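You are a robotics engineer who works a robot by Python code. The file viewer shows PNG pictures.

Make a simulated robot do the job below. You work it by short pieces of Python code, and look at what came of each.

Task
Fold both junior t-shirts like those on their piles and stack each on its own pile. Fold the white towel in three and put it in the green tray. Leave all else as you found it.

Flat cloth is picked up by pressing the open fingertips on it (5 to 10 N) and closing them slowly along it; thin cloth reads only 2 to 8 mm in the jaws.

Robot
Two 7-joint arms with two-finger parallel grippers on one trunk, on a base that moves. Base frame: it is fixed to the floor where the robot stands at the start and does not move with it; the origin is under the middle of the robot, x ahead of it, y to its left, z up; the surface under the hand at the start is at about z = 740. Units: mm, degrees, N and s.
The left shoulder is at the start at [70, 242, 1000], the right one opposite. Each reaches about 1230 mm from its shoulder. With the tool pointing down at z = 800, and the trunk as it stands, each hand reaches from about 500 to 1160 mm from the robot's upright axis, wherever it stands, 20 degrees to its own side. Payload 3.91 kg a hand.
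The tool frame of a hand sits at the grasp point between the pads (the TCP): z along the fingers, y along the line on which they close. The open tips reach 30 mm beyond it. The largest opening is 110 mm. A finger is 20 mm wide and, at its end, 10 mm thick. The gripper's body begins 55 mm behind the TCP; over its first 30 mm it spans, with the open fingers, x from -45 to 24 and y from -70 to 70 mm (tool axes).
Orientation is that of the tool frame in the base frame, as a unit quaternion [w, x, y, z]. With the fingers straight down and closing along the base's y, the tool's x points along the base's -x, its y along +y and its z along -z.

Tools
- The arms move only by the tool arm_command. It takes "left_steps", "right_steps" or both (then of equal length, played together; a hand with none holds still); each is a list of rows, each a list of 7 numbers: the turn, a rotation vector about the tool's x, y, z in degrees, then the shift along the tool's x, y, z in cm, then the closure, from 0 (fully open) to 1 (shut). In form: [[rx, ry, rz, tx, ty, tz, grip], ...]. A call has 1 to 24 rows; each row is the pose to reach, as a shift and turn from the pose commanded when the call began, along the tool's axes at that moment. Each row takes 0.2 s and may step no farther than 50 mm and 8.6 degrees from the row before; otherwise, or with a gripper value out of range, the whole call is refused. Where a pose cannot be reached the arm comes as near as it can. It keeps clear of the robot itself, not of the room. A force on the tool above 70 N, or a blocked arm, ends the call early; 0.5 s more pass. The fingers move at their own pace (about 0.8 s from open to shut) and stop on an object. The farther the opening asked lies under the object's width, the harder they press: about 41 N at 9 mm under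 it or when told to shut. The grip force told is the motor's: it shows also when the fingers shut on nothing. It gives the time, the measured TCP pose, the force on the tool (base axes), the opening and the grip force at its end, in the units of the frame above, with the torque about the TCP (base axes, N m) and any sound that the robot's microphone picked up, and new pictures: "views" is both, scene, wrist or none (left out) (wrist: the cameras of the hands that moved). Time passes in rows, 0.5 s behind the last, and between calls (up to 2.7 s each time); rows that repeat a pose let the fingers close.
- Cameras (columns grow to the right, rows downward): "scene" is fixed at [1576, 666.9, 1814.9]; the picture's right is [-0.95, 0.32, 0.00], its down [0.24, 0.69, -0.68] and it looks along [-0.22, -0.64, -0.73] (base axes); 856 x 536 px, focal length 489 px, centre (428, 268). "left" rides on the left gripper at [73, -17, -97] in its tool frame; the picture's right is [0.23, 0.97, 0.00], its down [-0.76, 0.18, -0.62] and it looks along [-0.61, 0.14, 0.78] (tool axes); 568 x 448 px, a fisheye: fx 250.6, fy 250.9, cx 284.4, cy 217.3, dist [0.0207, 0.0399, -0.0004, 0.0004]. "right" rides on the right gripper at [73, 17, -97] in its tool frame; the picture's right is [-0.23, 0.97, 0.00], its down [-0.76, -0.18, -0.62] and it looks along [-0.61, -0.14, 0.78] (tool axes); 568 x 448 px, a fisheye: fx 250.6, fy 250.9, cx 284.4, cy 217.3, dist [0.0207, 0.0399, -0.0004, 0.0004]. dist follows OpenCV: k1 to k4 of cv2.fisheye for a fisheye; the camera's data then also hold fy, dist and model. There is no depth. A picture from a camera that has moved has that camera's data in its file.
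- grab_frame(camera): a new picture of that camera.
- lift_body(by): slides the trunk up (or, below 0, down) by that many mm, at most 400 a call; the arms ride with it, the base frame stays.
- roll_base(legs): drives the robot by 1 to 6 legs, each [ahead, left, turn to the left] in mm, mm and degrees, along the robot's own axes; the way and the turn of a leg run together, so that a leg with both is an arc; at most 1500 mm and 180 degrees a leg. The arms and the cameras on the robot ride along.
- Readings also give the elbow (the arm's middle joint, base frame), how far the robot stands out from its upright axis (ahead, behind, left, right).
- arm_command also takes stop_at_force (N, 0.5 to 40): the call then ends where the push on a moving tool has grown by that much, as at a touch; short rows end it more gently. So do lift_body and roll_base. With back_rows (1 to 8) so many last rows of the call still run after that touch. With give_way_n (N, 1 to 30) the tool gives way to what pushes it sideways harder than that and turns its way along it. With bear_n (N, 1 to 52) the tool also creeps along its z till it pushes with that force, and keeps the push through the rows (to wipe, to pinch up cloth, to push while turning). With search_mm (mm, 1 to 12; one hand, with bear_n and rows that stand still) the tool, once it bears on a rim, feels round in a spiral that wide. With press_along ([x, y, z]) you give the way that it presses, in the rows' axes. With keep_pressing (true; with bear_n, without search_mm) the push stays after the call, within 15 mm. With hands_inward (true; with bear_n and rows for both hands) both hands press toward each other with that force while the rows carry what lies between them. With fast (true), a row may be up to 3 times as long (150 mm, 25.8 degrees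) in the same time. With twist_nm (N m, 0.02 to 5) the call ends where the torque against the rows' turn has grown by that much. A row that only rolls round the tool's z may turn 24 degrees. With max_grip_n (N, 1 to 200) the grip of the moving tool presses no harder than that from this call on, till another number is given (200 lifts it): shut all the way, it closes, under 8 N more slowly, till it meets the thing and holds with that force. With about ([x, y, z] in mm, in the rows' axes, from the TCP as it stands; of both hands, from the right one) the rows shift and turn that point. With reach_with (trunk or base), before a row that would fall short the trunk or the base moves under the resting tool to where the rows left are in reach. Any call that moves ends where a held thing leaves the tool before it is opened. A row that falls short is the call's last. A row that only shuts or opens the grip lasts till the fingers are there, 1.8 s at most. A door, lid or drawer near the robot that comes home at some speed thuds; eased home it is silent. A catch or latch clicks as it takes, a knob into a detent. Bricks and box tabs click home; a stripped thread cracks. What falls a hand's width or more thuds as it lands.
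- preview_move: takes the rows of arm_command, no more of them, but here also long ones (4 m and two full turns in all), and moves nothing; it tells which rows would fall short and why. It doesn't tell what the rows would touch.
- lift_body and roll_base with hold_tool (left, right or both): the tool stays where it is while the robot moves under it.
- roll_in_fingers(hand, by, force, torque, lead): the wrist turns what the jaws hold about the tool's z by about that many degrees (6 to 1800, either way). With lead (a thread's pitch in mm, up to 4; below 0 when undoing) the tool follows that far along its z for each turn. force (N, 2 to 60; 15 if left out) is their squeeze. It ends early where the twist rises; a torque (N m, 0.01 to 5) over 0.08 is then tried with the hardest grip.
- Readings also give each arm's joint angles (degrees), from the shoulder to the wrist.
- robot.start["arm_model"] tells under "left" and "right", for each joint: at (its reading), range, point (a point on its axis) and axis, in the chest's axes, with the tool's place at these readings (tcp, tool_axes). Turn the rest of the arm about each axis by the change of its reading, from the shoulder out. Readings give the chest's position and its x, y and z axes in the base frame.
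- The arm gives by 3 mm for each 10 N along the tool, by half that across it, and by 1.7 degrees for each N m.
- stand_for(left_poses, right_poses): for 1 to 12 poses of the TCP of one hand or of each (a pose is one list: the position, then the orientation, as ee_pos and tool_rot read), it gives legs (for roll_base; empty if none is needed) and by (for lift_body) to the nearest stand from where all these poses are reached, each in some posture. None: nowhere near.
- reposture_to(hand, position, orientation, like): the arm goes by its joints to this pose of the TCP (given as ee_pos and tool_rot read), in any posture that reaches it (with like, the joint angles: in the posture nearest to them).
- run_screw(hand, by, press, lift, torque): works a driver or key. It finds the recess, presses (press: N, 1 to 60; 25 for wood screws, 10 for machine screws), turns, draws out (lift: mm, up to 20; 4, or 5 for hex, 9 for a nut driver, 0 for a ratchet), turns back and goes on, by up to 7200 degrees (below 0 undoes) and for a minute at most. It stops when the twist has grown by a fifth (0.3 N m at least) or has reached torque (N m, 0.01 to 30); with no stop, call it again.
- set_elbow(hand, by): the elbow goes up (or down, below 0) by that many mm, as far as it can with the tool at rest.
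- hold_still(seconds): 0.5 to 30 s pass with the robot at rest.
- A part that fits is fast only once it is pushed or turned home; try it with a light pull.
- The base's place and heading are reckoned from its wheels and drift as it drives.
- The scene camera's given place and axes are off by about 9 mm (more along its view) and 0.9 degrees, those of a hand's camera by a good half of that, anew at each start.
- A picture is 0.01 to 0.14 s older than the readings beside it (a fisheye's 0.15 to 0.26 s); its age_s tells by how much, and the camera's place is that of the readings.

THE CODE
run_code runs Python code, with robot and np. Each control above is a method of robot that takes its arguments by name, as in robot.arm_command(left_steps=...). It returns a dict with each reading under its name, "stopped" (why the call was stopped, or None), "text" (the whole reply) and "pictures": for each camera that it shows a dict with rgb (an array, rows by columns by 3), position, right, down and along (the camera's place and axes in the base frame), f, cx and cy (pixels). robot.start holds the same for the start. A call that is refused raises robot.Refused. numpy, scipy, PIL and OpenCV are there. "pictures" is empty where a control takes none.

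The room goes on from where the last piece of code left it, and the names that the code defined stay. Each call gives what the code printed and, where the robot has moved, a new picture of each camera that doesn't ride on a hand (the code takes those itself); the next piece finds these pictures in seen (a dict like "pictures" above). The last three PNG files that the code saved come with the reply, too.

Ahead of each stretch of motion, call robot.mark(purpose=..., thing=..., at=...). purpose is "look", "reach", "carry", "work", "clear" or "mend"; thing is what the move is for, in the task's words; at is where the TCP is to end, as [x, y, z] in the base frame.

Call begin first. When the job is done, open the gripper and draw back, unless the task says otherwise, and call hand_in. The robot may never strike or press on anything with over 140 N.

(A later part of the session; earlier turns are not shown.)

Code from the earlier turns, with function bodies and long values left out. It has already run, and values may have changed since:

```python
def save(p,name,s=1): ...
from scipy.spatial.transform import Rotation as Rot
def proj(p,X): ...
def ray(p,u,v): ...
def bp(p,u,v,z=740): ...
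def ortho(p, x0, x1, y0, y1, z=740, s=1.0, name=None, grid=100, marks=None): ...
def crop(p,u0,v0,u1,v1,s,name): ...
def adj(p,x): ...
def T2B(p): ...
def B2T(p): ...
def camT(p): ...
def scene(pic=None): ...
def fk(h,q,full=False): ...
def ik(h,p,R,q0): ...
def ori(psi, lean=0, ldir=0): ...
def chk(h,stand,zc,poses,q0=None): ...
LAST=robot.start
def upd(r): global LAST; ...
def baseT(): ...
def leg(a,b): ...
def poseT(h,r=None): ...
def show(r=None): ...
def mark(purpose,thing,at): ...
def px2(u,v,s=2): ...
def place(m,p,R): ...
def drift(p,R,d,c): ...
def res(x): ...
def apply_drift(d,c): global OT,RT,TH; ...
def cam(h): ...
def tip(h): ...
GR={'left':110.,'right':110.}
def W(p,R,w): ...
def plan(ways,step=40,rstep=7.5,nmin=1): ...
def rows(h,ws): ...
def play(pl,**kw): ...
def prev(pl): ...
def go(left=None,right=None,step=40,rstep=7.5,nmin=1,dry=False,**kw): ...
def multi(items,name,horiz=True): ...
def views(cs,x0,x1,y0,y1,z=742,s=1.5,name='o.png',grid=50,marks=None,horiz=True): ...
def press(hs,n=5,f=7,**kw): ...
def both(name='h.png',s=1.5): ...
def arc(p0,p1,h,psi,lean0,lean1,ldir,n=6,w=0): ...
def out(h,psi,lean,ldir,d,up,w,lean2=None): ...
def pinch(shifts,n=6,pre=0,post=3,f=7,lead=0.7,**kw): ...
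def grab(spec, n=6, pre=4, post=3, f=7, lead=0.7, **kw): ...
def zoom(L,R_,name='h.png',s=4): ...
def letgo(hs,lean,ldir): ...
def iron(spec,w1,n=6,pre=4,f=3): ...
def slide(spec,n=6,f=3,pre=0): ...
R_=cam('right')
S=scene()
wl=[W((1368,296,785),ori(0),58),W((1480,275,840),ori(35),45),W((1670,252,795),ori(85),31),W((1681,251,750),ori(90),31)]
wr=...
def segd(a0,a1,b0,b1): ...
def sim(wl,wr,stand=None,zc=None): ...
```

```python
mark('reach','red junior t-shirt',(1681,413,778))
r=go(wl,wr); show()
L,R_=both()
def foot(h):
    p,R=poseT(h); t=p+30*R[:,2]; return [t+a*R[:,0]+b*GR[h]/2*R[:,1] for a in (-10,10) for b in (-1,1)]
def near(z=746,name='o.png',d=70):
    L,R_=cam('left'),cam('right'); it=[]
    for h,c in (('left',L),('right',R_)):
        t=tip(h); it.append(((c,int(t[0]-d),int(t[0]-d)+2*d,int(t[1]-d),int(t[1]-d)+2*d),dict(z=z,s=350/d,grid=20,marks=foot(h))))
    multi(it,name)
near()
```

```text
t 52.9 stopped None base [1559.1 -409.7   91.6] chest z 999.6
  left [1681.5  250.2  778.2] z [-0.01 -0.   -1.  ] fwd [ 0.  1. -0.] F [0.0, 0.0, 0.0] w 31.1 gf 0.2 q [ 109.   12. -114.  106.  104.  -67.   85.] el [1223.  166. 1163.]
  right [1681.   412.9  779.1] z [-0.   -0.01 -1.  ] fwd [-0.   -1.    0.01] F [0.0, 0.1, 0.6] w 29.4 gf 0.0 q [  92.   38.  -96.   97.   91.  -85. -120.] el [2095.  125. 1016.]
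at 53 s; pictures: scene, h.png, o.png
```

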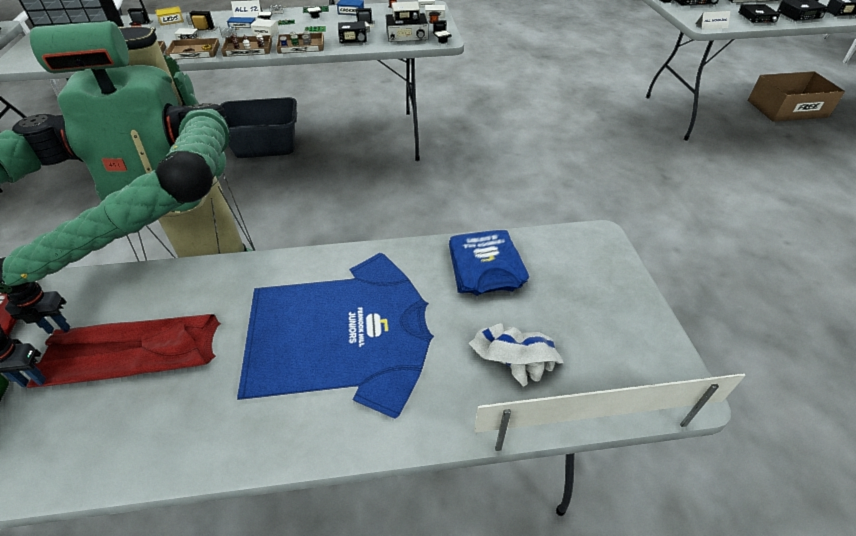

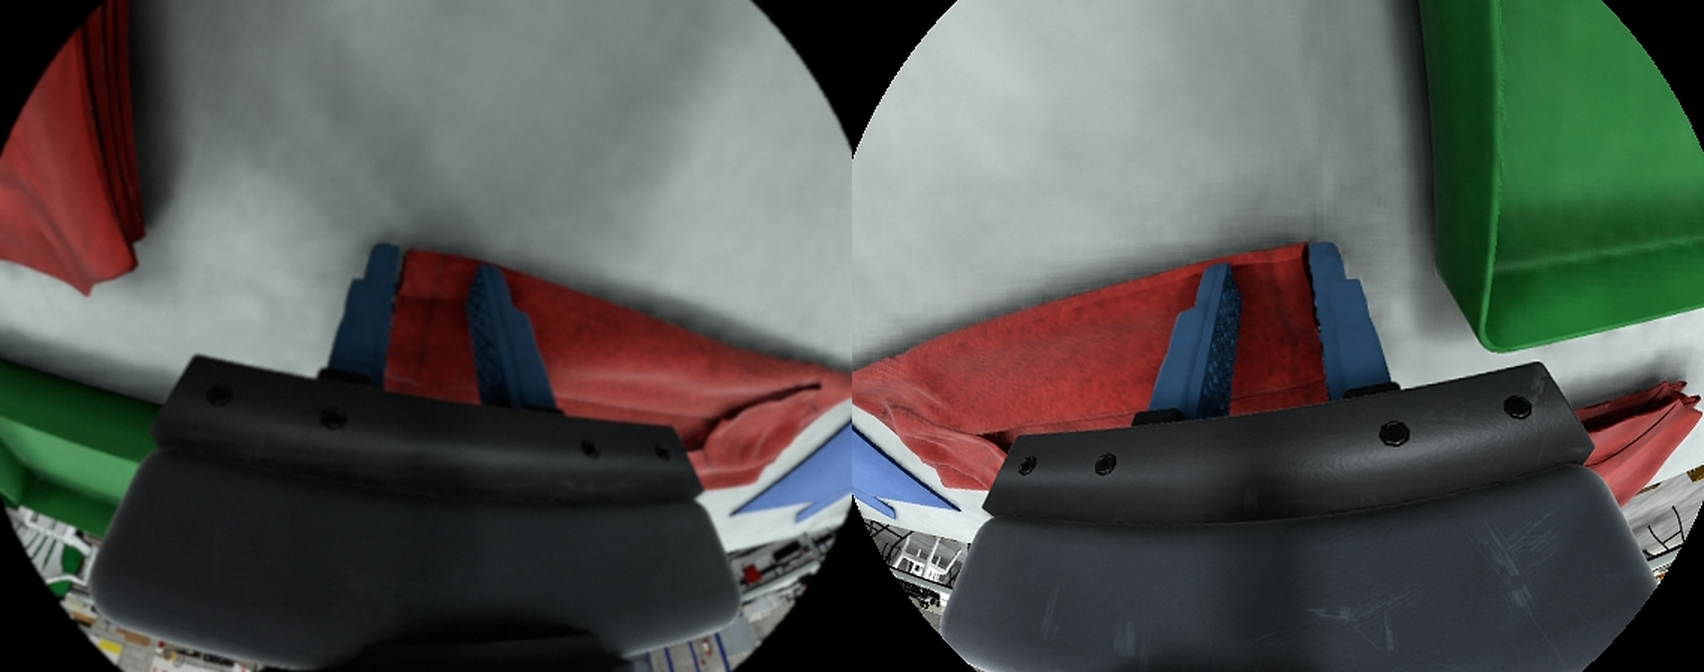

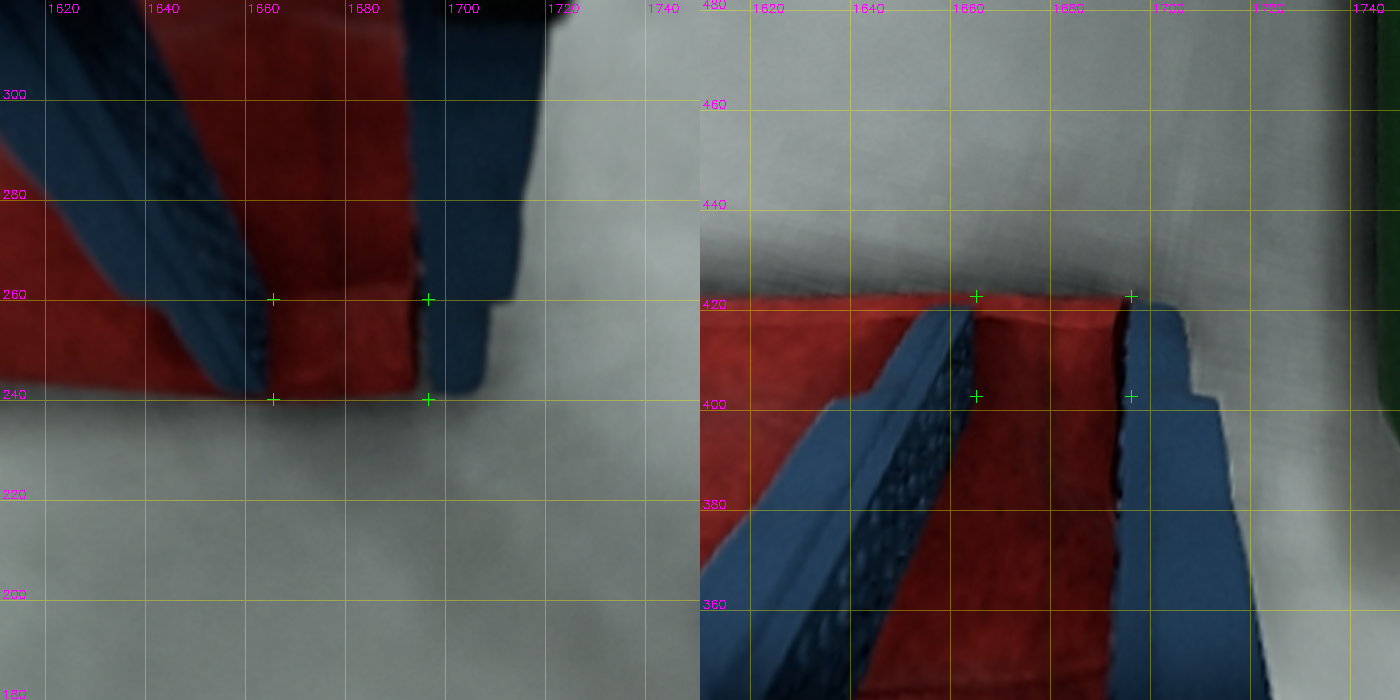

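```python
mark('work','red junior t-shirt',(1667,412,774))
r=grab({'left':((-2,2),(-12,0)),'right':((-1,-2),(-12,0))},n=6); show(); print(tip('left'),tip('right'))
L,R_=cam('left'),cam('right'); zoom(L,R_); S=scene(); views([S],1200,1750,150,500,s=1.6,z=746)
```

```text
t 60.7 stopped None base [1559.1 -409.7   91.6] chest z 999.7
  left [1666.8  252.5  771.9] z [-0.01  0.   -1.  ] fwd [0. 1. 0.] F [1.4, 1.0, 5.6] w 5.2 gf 6.1 q [ 109.   13. -114.  106.  103.  -67.   85.] el [1210.  165. 1157.]
  right [1667.3  411.4  773.8] z [-0.  0. -1.] fwd [-0. -1. -0.] F [-0.8, -0.3, 8.5] w 6.6 gf 4.5 q [  92.   37.  -96.   97.   90.  -85. -118.] el [2085.  131. 1012.]
[1666.63301937  252.47055311  741.90077953] [1667.27961916  411.48204652  743.80011993]
at 61 s; pictures: scene, h.png, o.png
```

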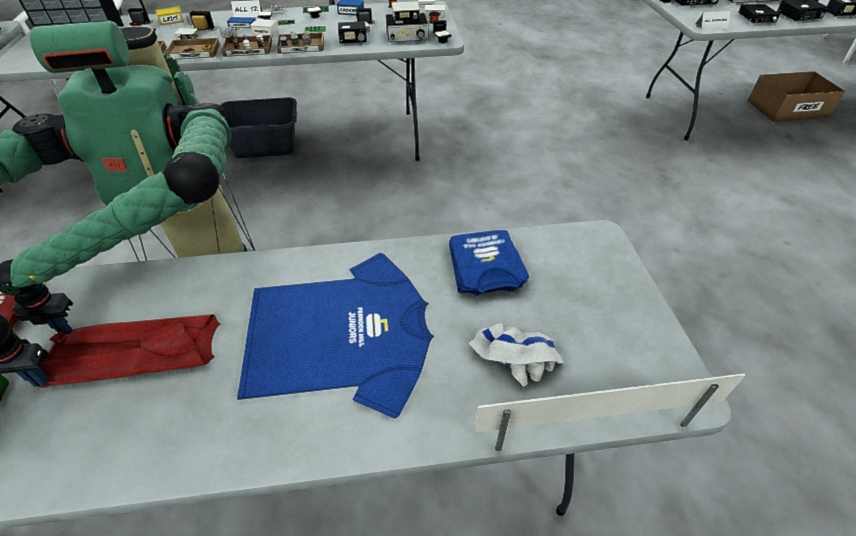

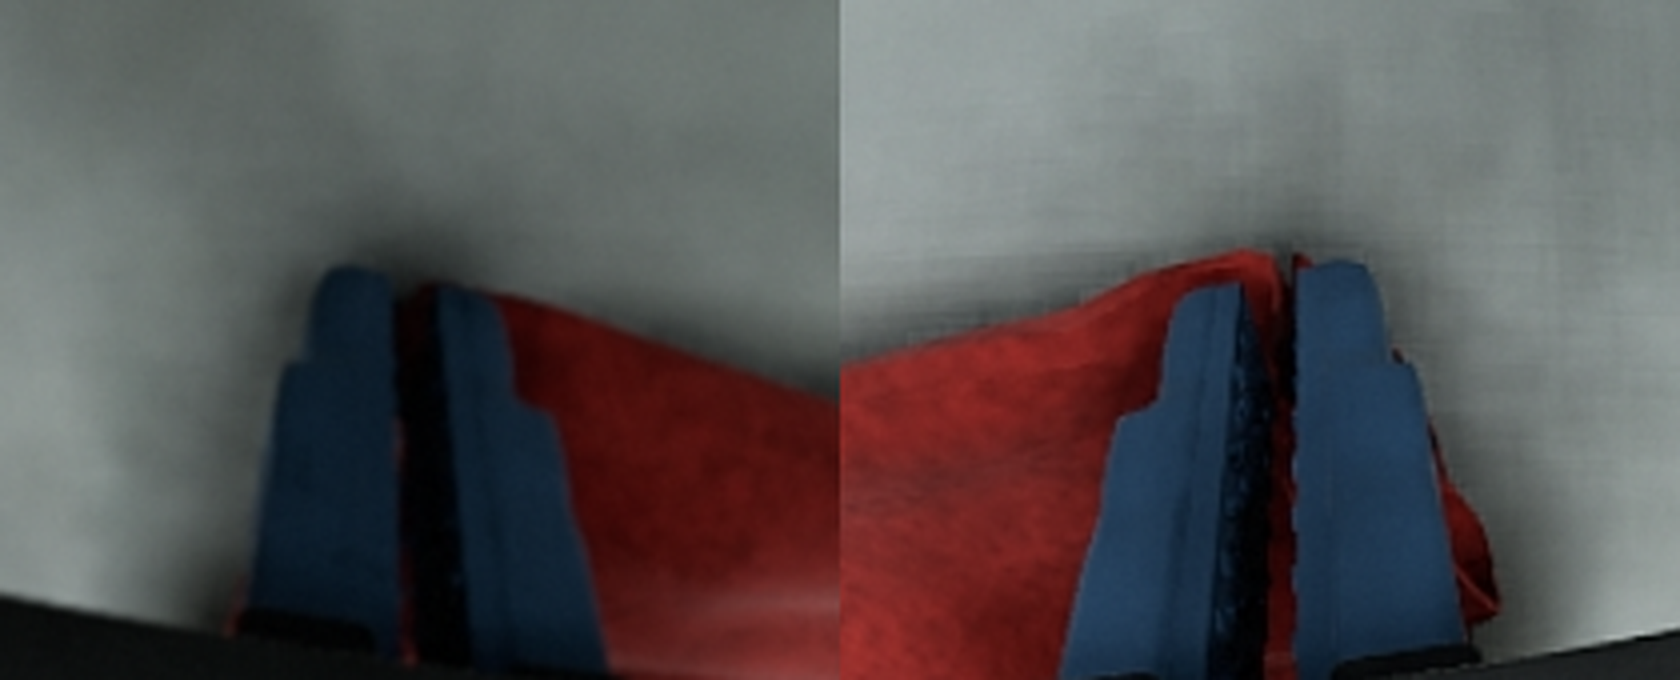

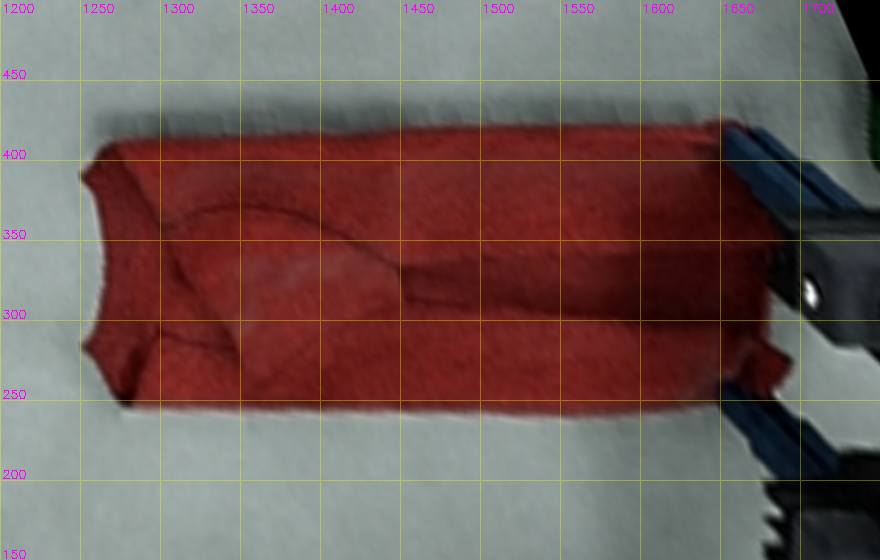

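```python
print(r['text']); print(r.keys())
q=robot.grab_frame(camera='right'); print(q['text'])
```

```text
time_s: 60.7
left_ee_pos: [2253.3, -416.3, 771.9]
left_tool_rot: [-0.002, -0.625, 0.781, 0.003]
left_contact_force: [1.4, 1.0, 5.6]
left_mean force: [0.83, -0.58, 7.24]
left_wrist_torque: [0.03, 0.02, -0.01]
left_grip_width: 5.2
left_grip_force: 6.1
left_joint angles: [108.6, 13.4, -114.0, 106.2, 102.6, -67.3, 84.9]
left_elbow: [1788.0, -402.0, 1157.0]
right_ee_pos: [2288.5, -261.3, 773.8]
right_tool_rot: [-0.001, 0.781, 0.625, 0.001]
right_contact_force: [-0.8, -0.3, 8.5]
right_mean force: [-0.25, 0.03, 6.97]
right_wrist_torque: [-0.05, 0.09, 0.0]
right_grip_width: 6.6
right_grip_force: 4.5
right_joint angles: [91.9, 37.1, -95.6, 97.1, 90.3, -85.2, -118.4]
right_elbow: [2635.0, -626.0, 1012.0]
left joints allow a turn about the tool's z of: [250.0, -110.0]
right joints allow a turn about the tool's z of: [290.0, -50.0]
trunk travel left (down, up): [-445.0, 495.0]
robot x, y, heading: [2003.3, -1038.8, 79.0]
stands out: [920.0, 270.0, 410.0, 630.0]
chest position: [2008.5, -1027.1, 999.7]
chest axes: [[0.1925, 0.9813, -0.0096], [-0.9813, 0.1925, 0.0017], [0.0036, 0.0091, 1.0]]
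dict_keys(['stopped', 'text', 'time_s', 'left_ee_pos', 'left_tool_rot', 'left_contact_force', 'left_mean force', 'left_wrist_torque', 'left_grip_width', 'left_grip_force', 'left_joint angles', 'left_elbow', 'right_ee_pos', 'right_tool_rot', 'right_contact_force', 'right_mean force', 'right_wrist_torque', 'right_grip_width', 'right_grip_force', 'right_joint angles', 'right_elbow', "left joints allow a turn about the tool's z of", "right joints allow a turn about the tool's z of", 'trunk travel left (down, up)', 'robot x, y, heading', 'stands out', 'chest position', 'chest axes', 'pictures'])
taken
at 61 s; pictures: none, as the robot has not moved
```

```python
r=upd(robot.arm_command(left_steps=[[0,0,0,0,0,0,1.0]]*2,right_steps=[[0,0,0,0,0,0,1.0]]*2)); show()
L,R_=cam('left'),cam('right'); zoom(L,R_)
```

```text
t 61.1 stopped None base [1559.1 -409.7   91.6] chest z 999.7
  left [1666.9  252.5  772. ] z [-0.01  0.   -1.  ] fwd [0. 1. 0.] F [1.2, 0.7, 5.7] w 5.2 gf 6.5 q [ 109.   13. -114.  106.  103.  -67.   85.] el [1210.  165. 1157.]
  right [1667.3  411.3  773.9] z [-0.  0. -1.] fwd [-0. -1. -0.] F [-0.6, 0.0, 8.0] w 6.6 gf 5.0 q [  92.   37.  -96.   97.   90.  -85. -118.] el [2085.  131. 1012.]
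at 61 s; pictures: scene, h.png
```

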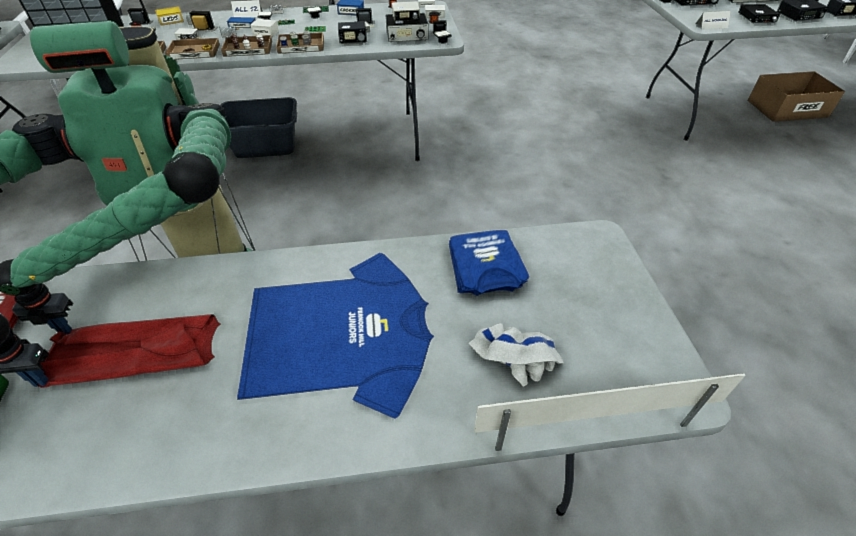

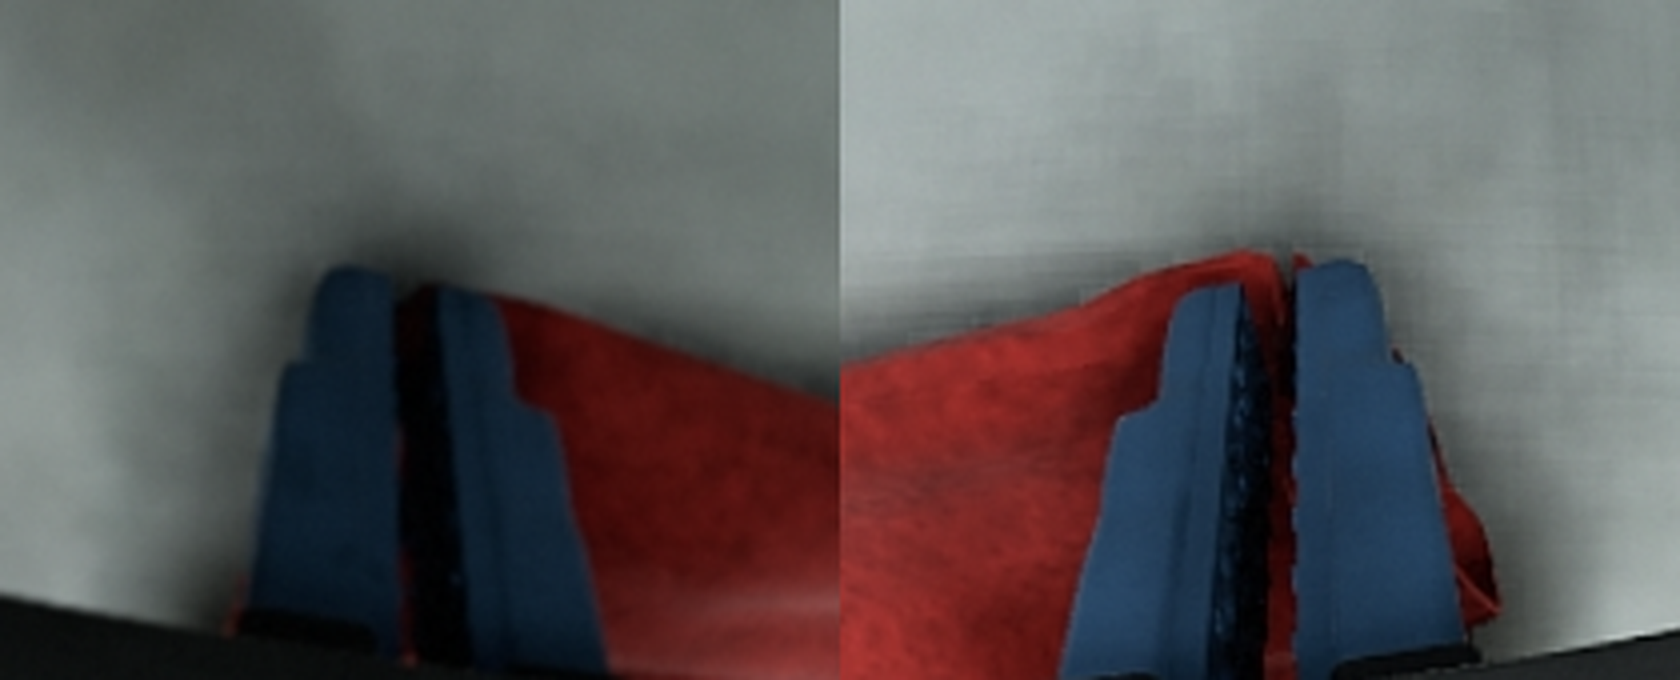

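```python
wl=arc(tip('left'),(1283,250,770),160,90,0,32,180); wr=arc(tip('right'),(1283,408,770),160,270,0,32,180)
go(wl,wr,step=32,dry=True)
mark('work','red junior t-shirt',(1267,408,795))
r=go(wl,wr,step=32); show(); print(tip('left'),tip('right'))
L,R_=both(); S=scene(); views([S],1150,1700,150,500,s=1.6,z=750)
```

```text
18 rows; every row is in reach
t 65.9 stopped None base [1559.1 -409.7   91.6] chest z 998.9
  left [1266.4  251.4  790.1] z [ 0.53 -0.01 -0.85] fwd [ 0.    1.   -0.01] F [0.0, 0.2, 0.3] w 3.1 gf 41.1 q [ 101.   67. -108.  117.  114.  -58.   40.] el [ 827. -113. 1036.]
  right [1266.5  407.4  791.7] z [ 0.53 -0.   -0.85] fwd [ 0. -1.  0.] F [0.0, -0.1, 0.9] w 2.4 gf 41.0 q [  99.  -16. -111.   53.   98. -106. -114.] el [1606.  171. 1065.]
[1282.34332373  251.26868194  764.70375465] [1282.47244959  407.40266749  766.27466991]
at 66 s; pictures: scene, h.png, o.png
```

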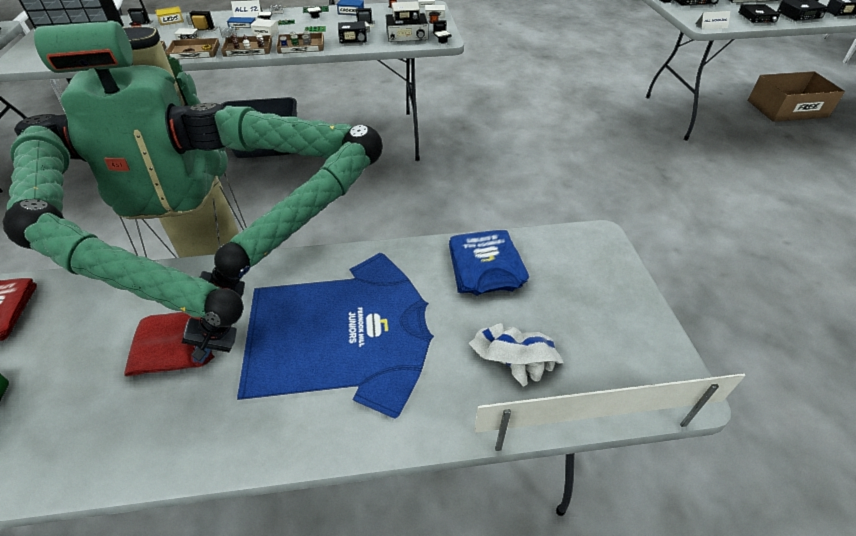

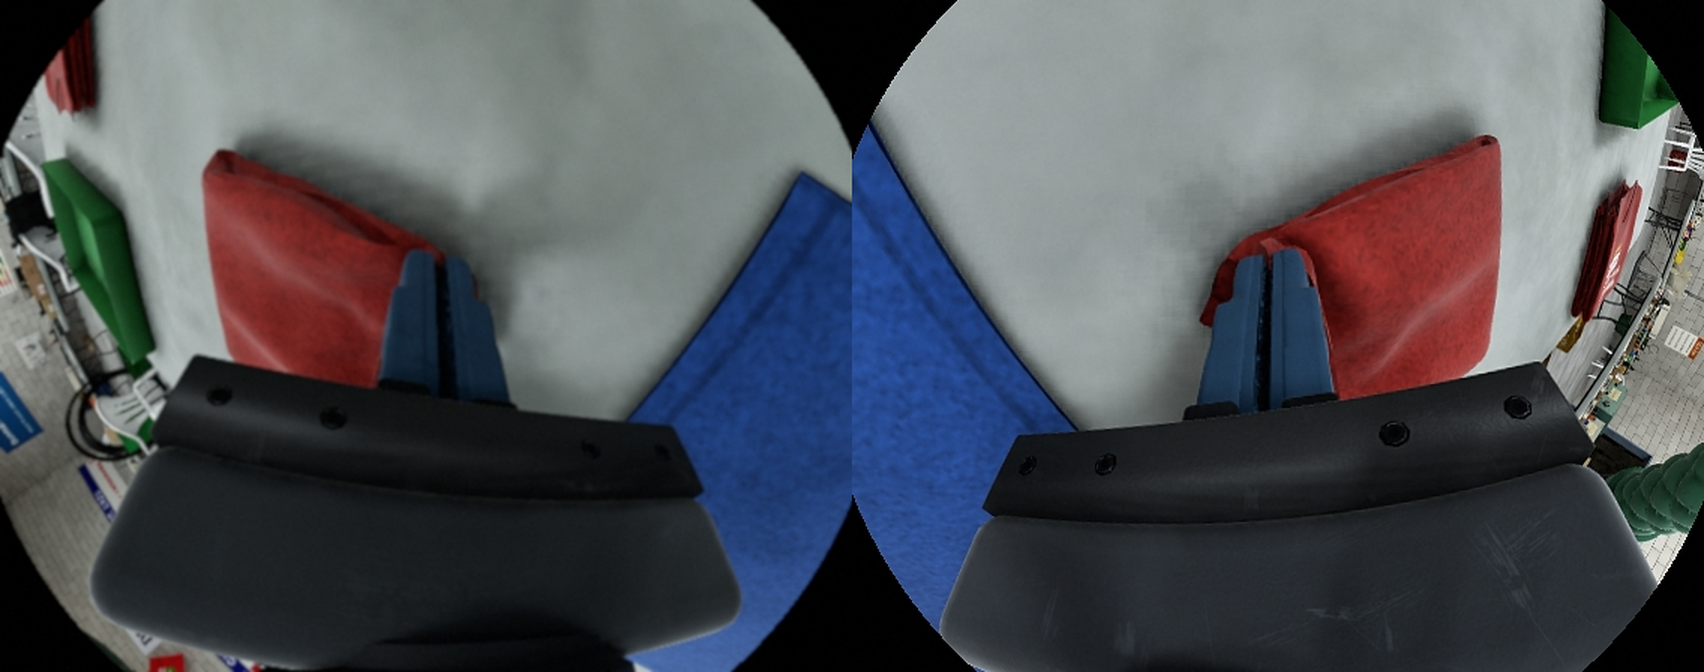

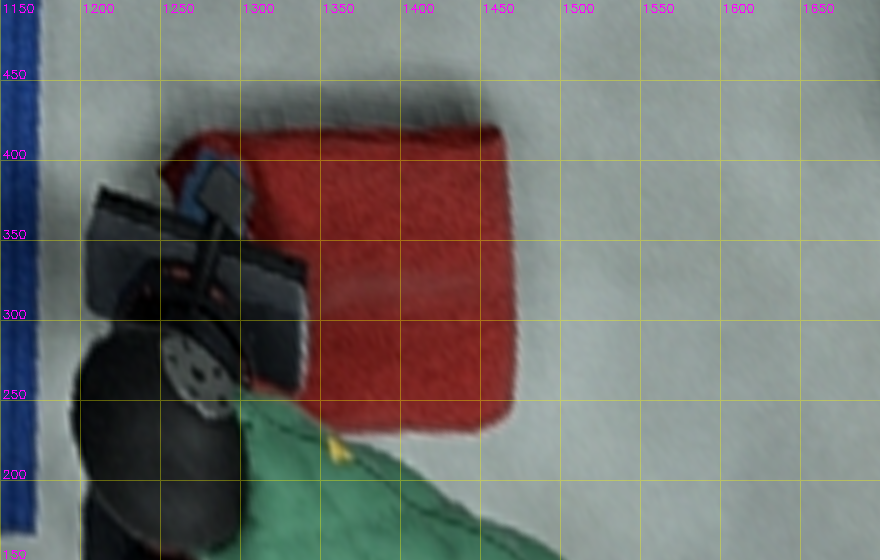

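```python
pl={h:[out(h,ps,32,180,0,3,11),out(h,ps,32,180,2,8,18),out(h,ps,32,180,8,14,22),out(h,ps,29,180,16,26,25),out(h,ps,22,180,20,50,28),out(h,ps,15,180,12,80,30)] for h,ps in (('left',90),('right',270))}
wl=[W((1285,250,880),ori(55,4,180),32),W((1305,300,885),ori(5),34),W((1370,385,870),ori(-45),36),W((1446,407,815),ori(-88),36)]
wr=[W((1380,405,890),ori(240,2,180),32),W((1520,345,885),ori(185),34),W((1525,265,865),ori(135),36),W((1449,254,815),ori(92),36)]
sim(wl,wr)
go([pl['left'][-1]]+wl,[pl['right'][-1]]+wr,dry=True)
# carry check
def pair(c,psi,z,half=77,lean=0,ldir=0,w=0):
    a=np.radians(psi); d=np.array([np.cos(a),np.sin(a),0]); c=np.array([c[0],c[1],z])
    return W(c-d*half,ori(psi,lean,ldir),w),W(c+d*half,ori(psi+180,lean,ldir),w)
cp=[pair((1447,330),-90,750),pair((1400,330),-90,900),pair((1380,330),-90,1000),pair((1600,330),-50,1040),pair((1800,310),-10,1040),pair((1889,290),2,1010),pair((1889,180),2,900,lean=20,ldir=-90),pair((1889,75),2,800,lean=45,ldir=-90)]
print(); sim([a for a,b in cp],[b for a,b in cp])
```

```text
l [1285.  250.  880.] e0 q[ 114   57 -108  117  105  -83   21] elz1125 r [1380.  405.  890.] e0 q[104   8 -99  77 105 -89 -81] elz1129 gap 186
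 l [1305.  300.  885.] e0 q[ 111   50 -106  110  103  -86  -29] elz1129 r [1520.  345.  885.] e0 q[ 109   25 -104   98  107  -82  -24] elz1163 gap 220
 l [1370.  385.  870.] e0 q[ 106   40 -103   98  102  -86  -80] elz1115 r [1525.  265.  865.] e0 q[ 115   26 -110  109  109  -75   33] elz1201 gap 196
 l [1446.  407.  815.] e0 q[ 100   32 -102   94   99  -84 -120] elz1083 r [1449.  254.  815.] e0 q[ 115   16 -115  106  110  -68   80] elz1213 gap 126
27 rows; every row is in reach

 l [1447.  407.  750.] e0 q[ 100   31 -108   94   98  -77 -122] elz1077 r [1447.  253.  750.] e0 q[ 133   -5 -145  106  142  -38   61] elz1347 gap 126
 l [1400.  407.  900.] e0 q[ 108   35 -104   93  105  -86 -126] elz1141 r [1400.  253.  900.] e0 q[ 140   -2 -137  101  149  -52   59] elz1403 gap 118
 l [1380.  407. 1000.] e0 q[ 114   36 -101   90  109  -93 -129] elz1181 r [1380.  253. 1000.] e0 q[ 145   -1 -133   96  152  -62   58] elz1429 gap 113
 l [1551.  389. 1040.] e0 q[ 118   21 -104   85  117  -90  -81] elz1243 r [1649.  271. 1040.] e0 q[ 147   27 -135  108  136  -70   13] elz1402 gap 154
 l [1724.  323. 1040.] e0 q[ 124    7 -107   83  126  -83  -32] elz1297 r [1876.  297. 1040.] e0 q[ 147   48 -138  106  124  -82  -39] elz1307 gap 154
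 l [1812.  287. 1010.] e0 q[ 124   -1 -108   81  128  -79  -16] elz1299 r [1966.  293. 1010.] e0 q[ 148   56 -141  106  118  -85  -56] elz1256 gap 154
 l [1812.  177.  900.] e0 q[ 131   -4 -113  107  105  -61   13] elz1344 r [1966.  183.  900.] e0 q[ 152   80 -143  133   88  -78  -40] elz1089 gap 154
 l [1812.   72.  800.] e0 q[ 132  -18 -115  123   73  -70   55] elz1331 r [1966.   78.  800.] e91 q[ 150  114 -145  142   61  -73  -56] elz811 gap 237
at 66 s; pictures: scene
```

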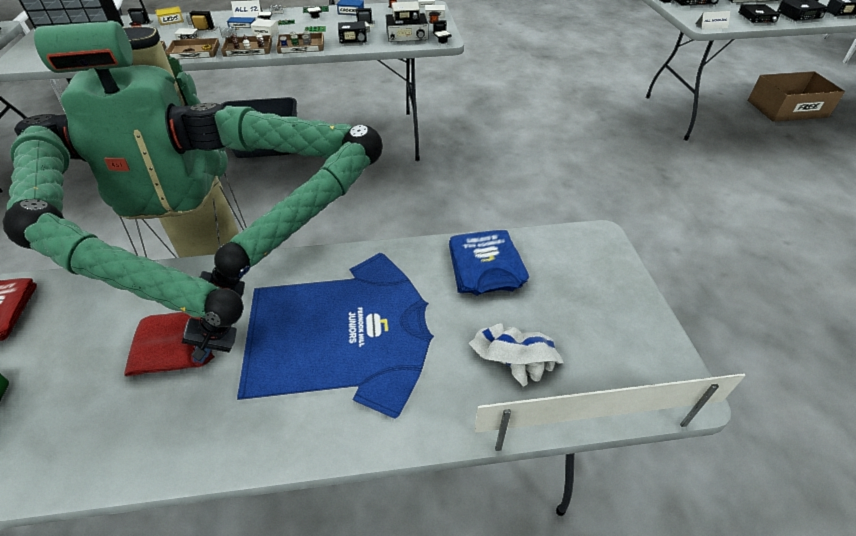

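```python
mark('clear','red junior t-shirt',(1265,408,875))
r=play(pl)
mark('reach','red junior t-shirt',(1449,254,845))
r=go(wl,wr,rstep=8.3); show()
L,R_=both(); S=scene(); views([S,L,R_],1200,1550,180,480,s=1.6,z=756)
```

```text
t 73.3 stopped None base [1559.2 -409.6   91.6] chest z 999.5
  left [1445.5  406.7  844.9] z [ 0.   -0.01 -1.  ] fwd [ 0.03 -1.    0.01] F [-0.1, 0.0, 0.1] w 34.3 gf 0.2 q [ 100.   34.  -99.   96.   98.  -85. -118.] el [1035.  114. 1078.]
  right [1448.2  252.9  845.7] z [ 0.01  0.   -1.  ] fwd [-0.03  1.    0.  ] F [0.1, 0.3, 0.1] w 34.3 gf 0.0 q [ 116.   17. -114.  108.  109.  -69.   82.] el [1911.  155. 1215.]
at 73 s; pictures: scene, h.png, o.png
```

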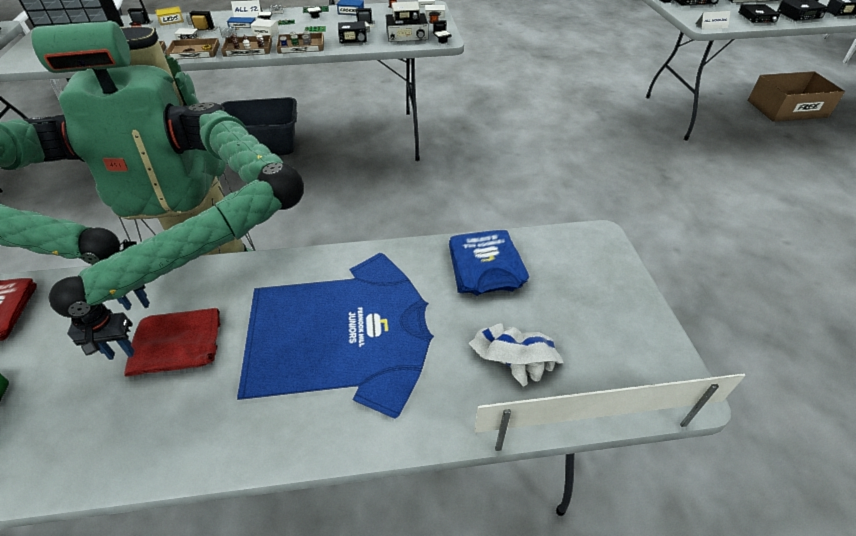

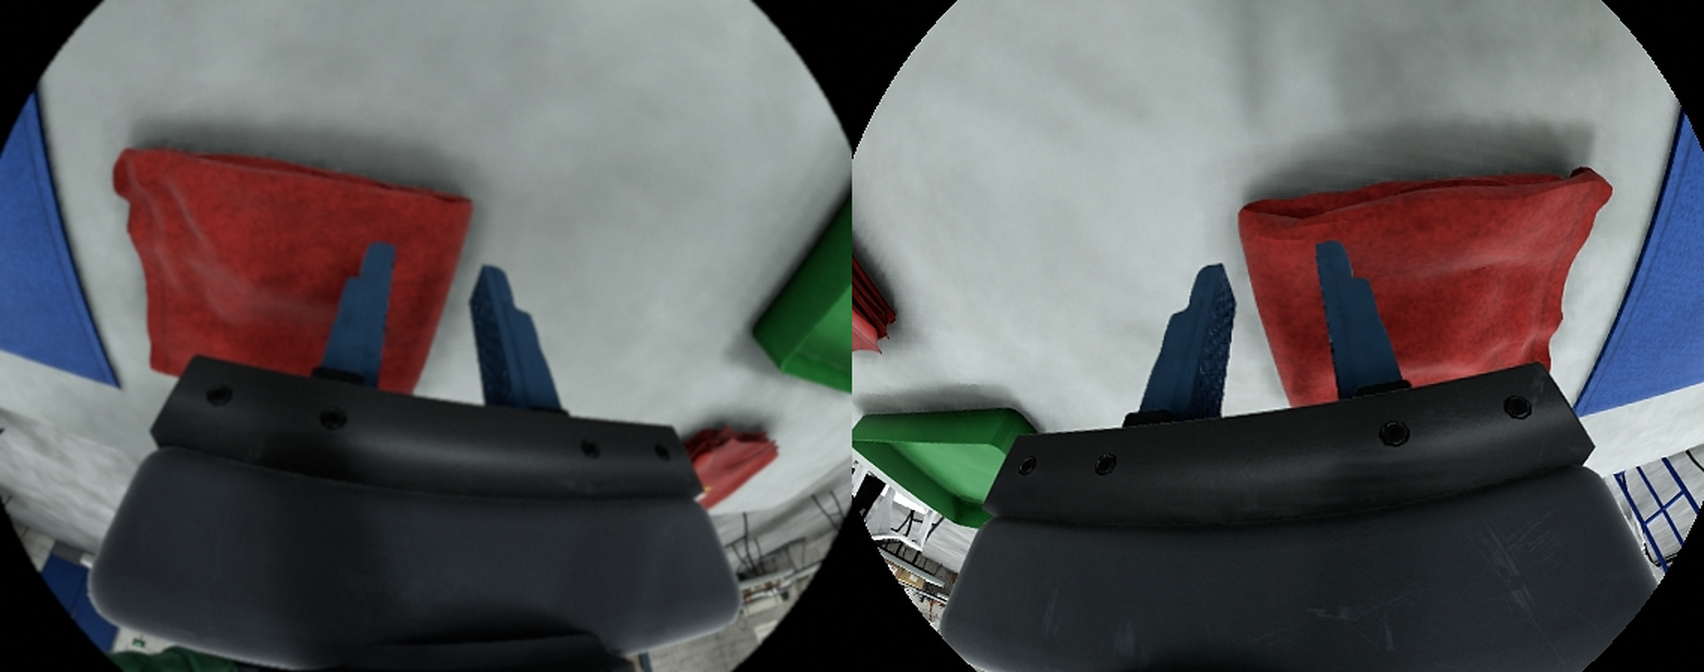

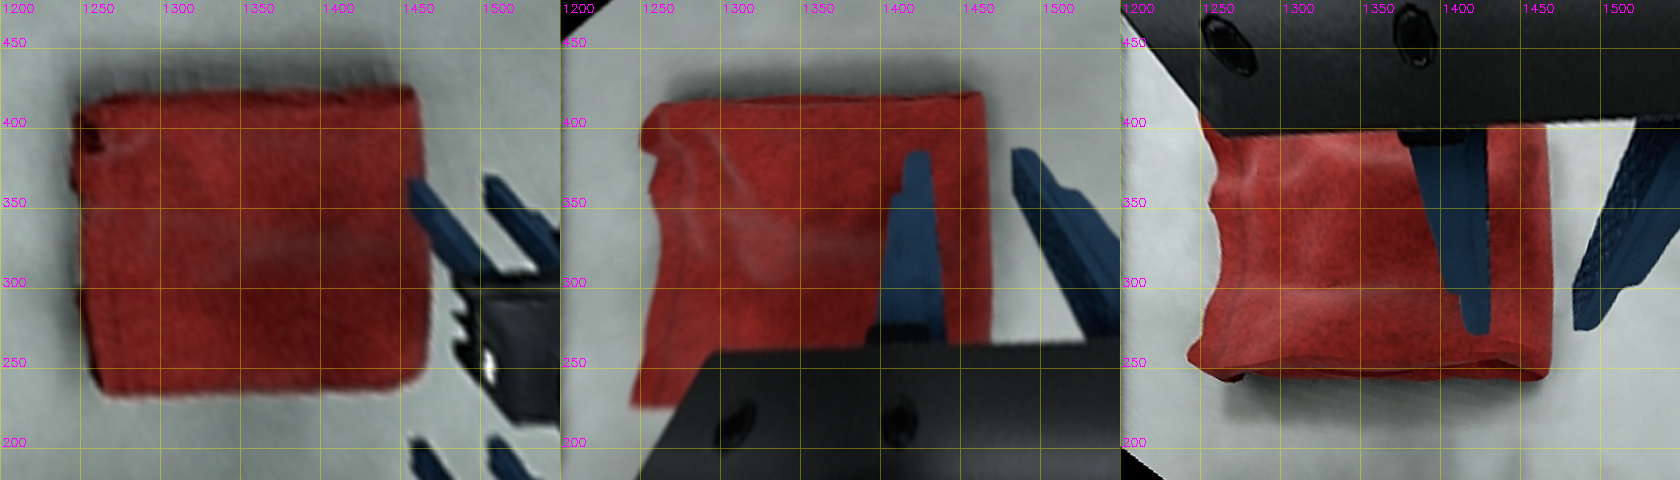

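```python
mark('reach','red junior t-shirt',(1453,258,778))
r=go(left=[W((1449,407,785),ori(-89),38),W((1449,407,748),ori(-89),38)],right=[W((1453,258,785),ori(91),38),W((1453,258,748),ori(91),38)],step=25); show()
L,R_=cam('left'),cam('right'); zoom(L,R_,'h0.png')
mark('carry','red junior t-shirt',(1451,258,778))
pl={h:[W(tip(h)+[-3*min(i/4,1),0,0],poseT(h)[1],w) for i,w in enumerate([30,22,14,7,0,0,0],1)] for h in ('left','right')}
r=play(pl); show()
L,R_=cam('left'),cam('right'); zoom(L,R_); S=scene(); views([S,L,R_],1200,1550,180,480,s=1.6,z=756)
```

```text
t 74.4 stopped None base [1559.1 -409.7   91.6] chest z 999.9
  left [1449.4  407.4  779.1] z [-0.  0. -1.] fwd [ 0.02 -1.   -0.  ] F [-0.2, 0.5, 3.1] w 37.1 gf 0.1 q [  97.   33. -102.   96.   94.  -81. -118.] el [1040.  120. 1051.]
  right [1452.6  258.4  779.5] z [-0.01 -0.   -1.  ] fwd [-0.02  1.   -0.  ] F [-0.1, -0.2, 2.5] w 37.4 gf 0.0 q [ 112.   16. -117.  108.  105.  -64.   84.] el [1905.  170. 1182.]
t 81.4 stopped None base [1559.1 -409.7   91.6] chest z 999.5
  left [1446.5  407.3  779.1] z [ 0.  0. -1.] fwd [ 0.02 -1.   -0.  ] F [1.2, -0.9, 5.6] w 6.3 gf 27.8 q [  97.   33. -102.   96.   94.  -81. -119.] el [1038.  119. 1049.]
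  right [1450.1  258.2  778.8] z [-0.01  0.   -1.  ] fwd [-0.02  1.    0.  ] F [0.9, -0.1, 4.1] w 8.8 gf 6.7 q [ 112.   16. -117.  108.  105.  -64.   84.] el [1903.  170. 1181.]
at 81 s; pictures: scene, h0.png, h.png, o.png
```

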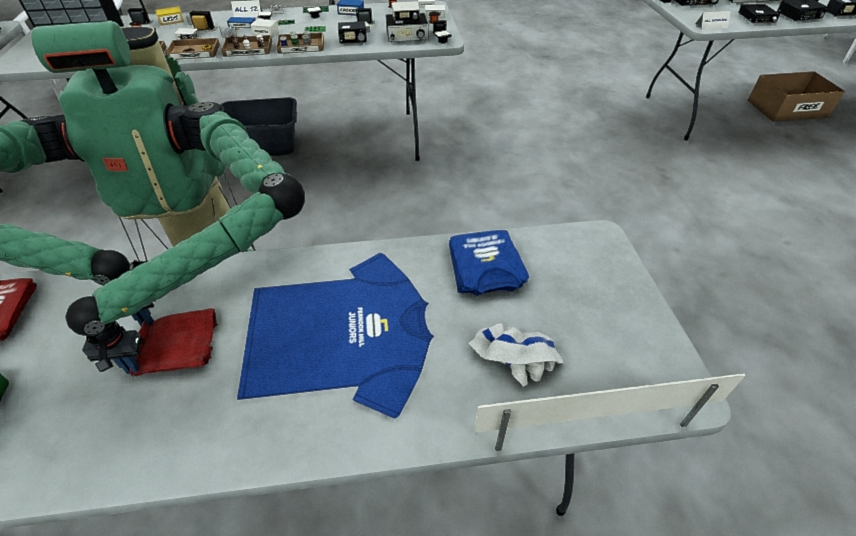

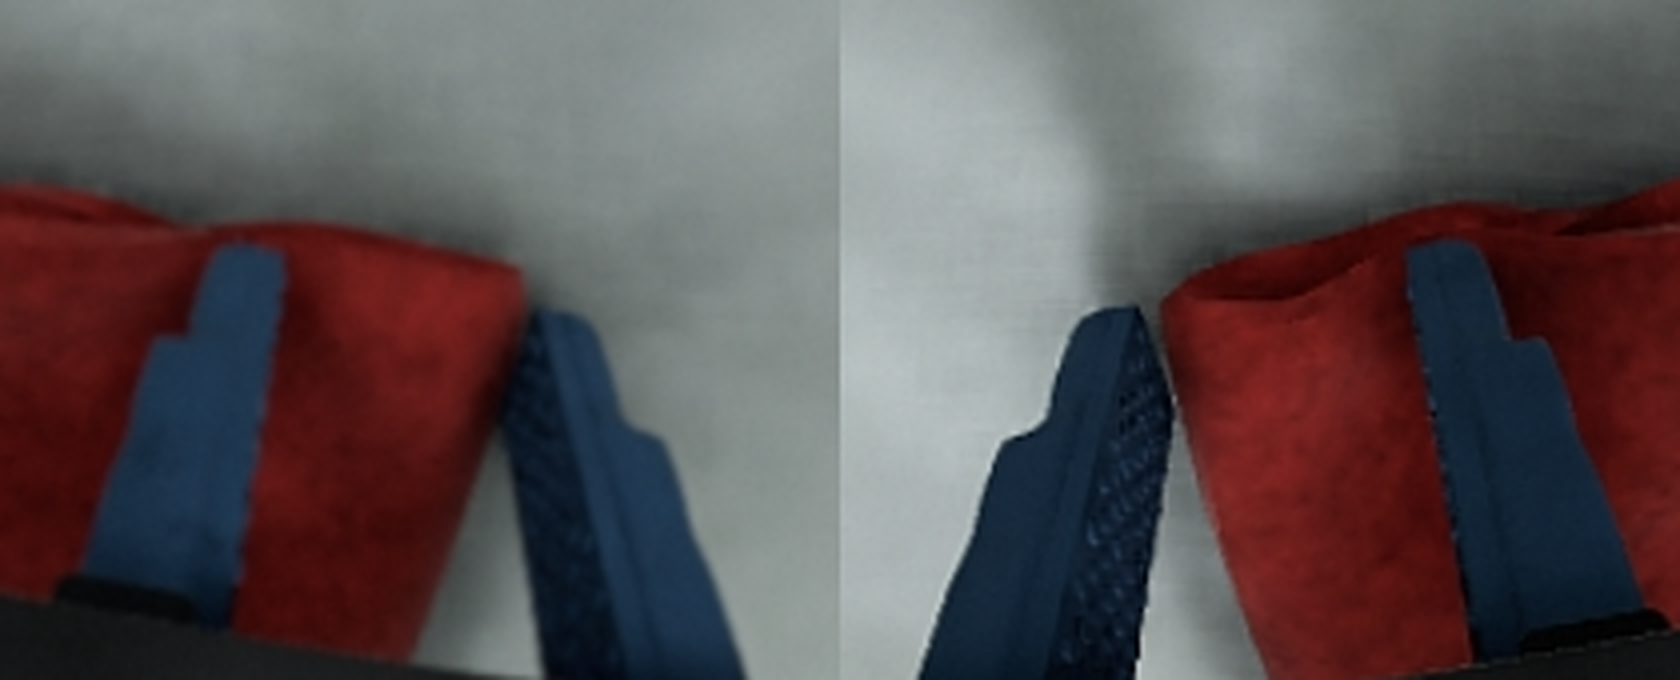

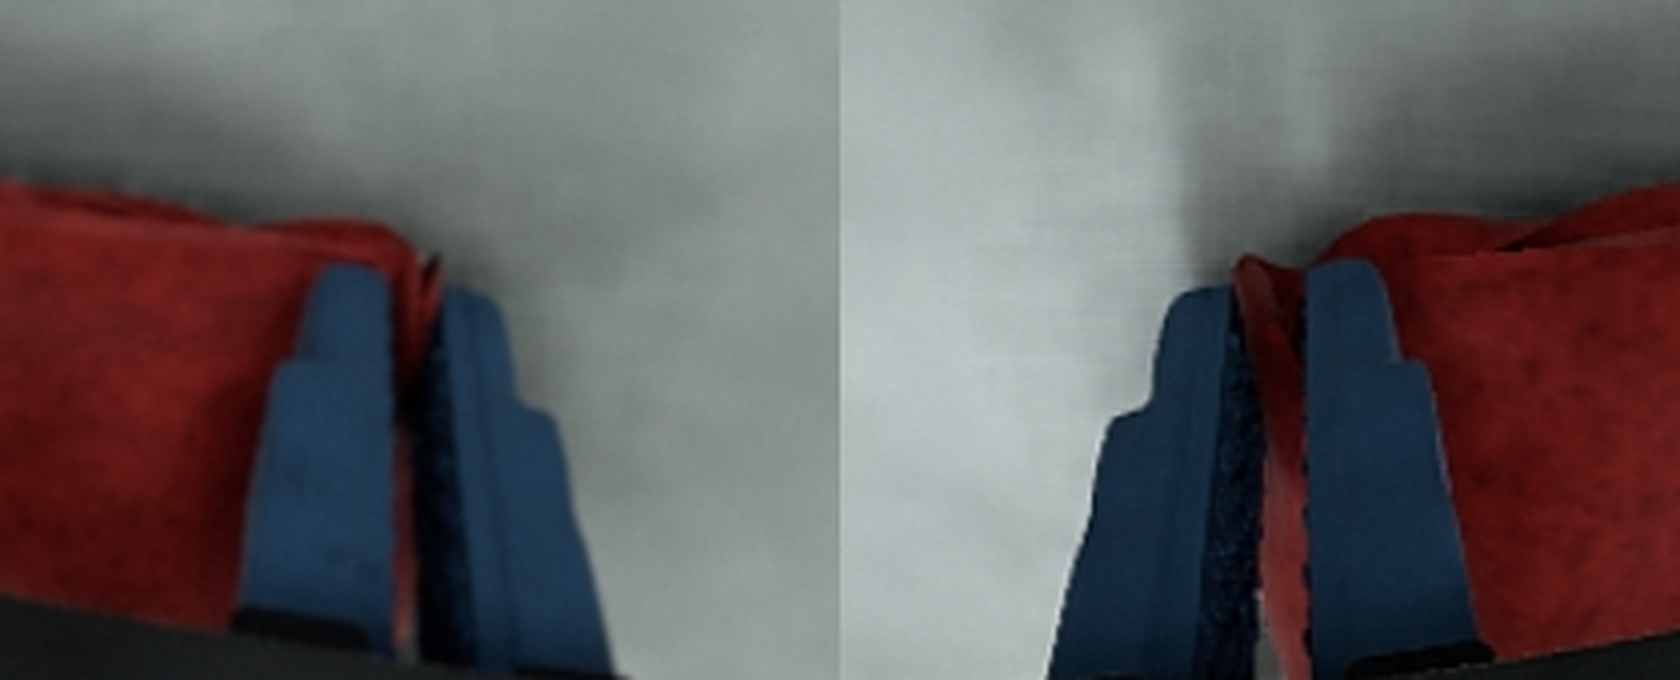

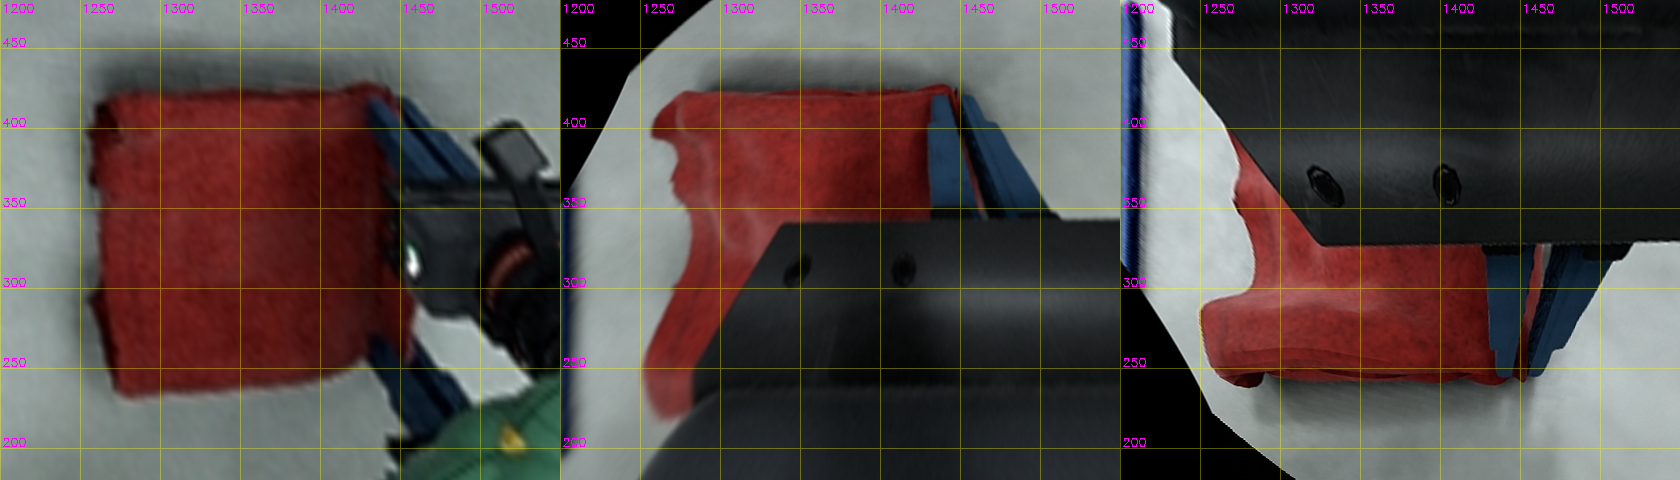

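```python
c0=(tip('left')+tip('right'))/2; hf=np.linalg.norm(tip('left')-tip('right'))/2; print(c0,hf)
cp=[pair((1440,333),-88.5,800,hf),pair((1405,333),-88,890,hf+1),pair((1390,335),-85,975,hf+2),pair((1440,350),-60,1025,hf+2),pair((1520,385),-28,1030,hf+2),pair((1580,410),0,1030,hf+2)]
wl,wr=[a for a,b in cp],[b for a,b in cp]
go(wl,wr,step=30,rstep=6,dry=True)
mark('carry','red junior t-shirt',(1656,410,1060))
r=go(wl,wr,step=30,rstep=6); show()
L,R_=both(); S=scene(); crop(S,0,200,260,420,4,'c1.png')
```

```text
[1448.27049982  332.8023643   748.95051005] 74.61860022920975
23 rows; every row is in reach
t 87.1 stopped None base [1559.1 -409.7   91.6] chest z 998.8
  left [1504.4  410.3 1058.9] z [-0.01 -0.   -1.  ] fwd [ 1.    0.   -0.01] F [0.4, 0.2, -0.4] w 5.9 gf 25.8 q [ 117.   26. -101.   87.  114.  -92.  -32.] el [1102.  102. 1223.]
  right [1656.4  410.3 1059.1] z [ 0.01 -0.01 -1.  ] fwd [-1.    0.   -0.01] F [-0.7, 0.1, -0.2] w 5.6 gf 39.7 q [114.  34. -96.  90. 110. -97. -32.] el [2057.  109. 1187.]
at 88 s; pictures: scene, h.png, c1.png
```

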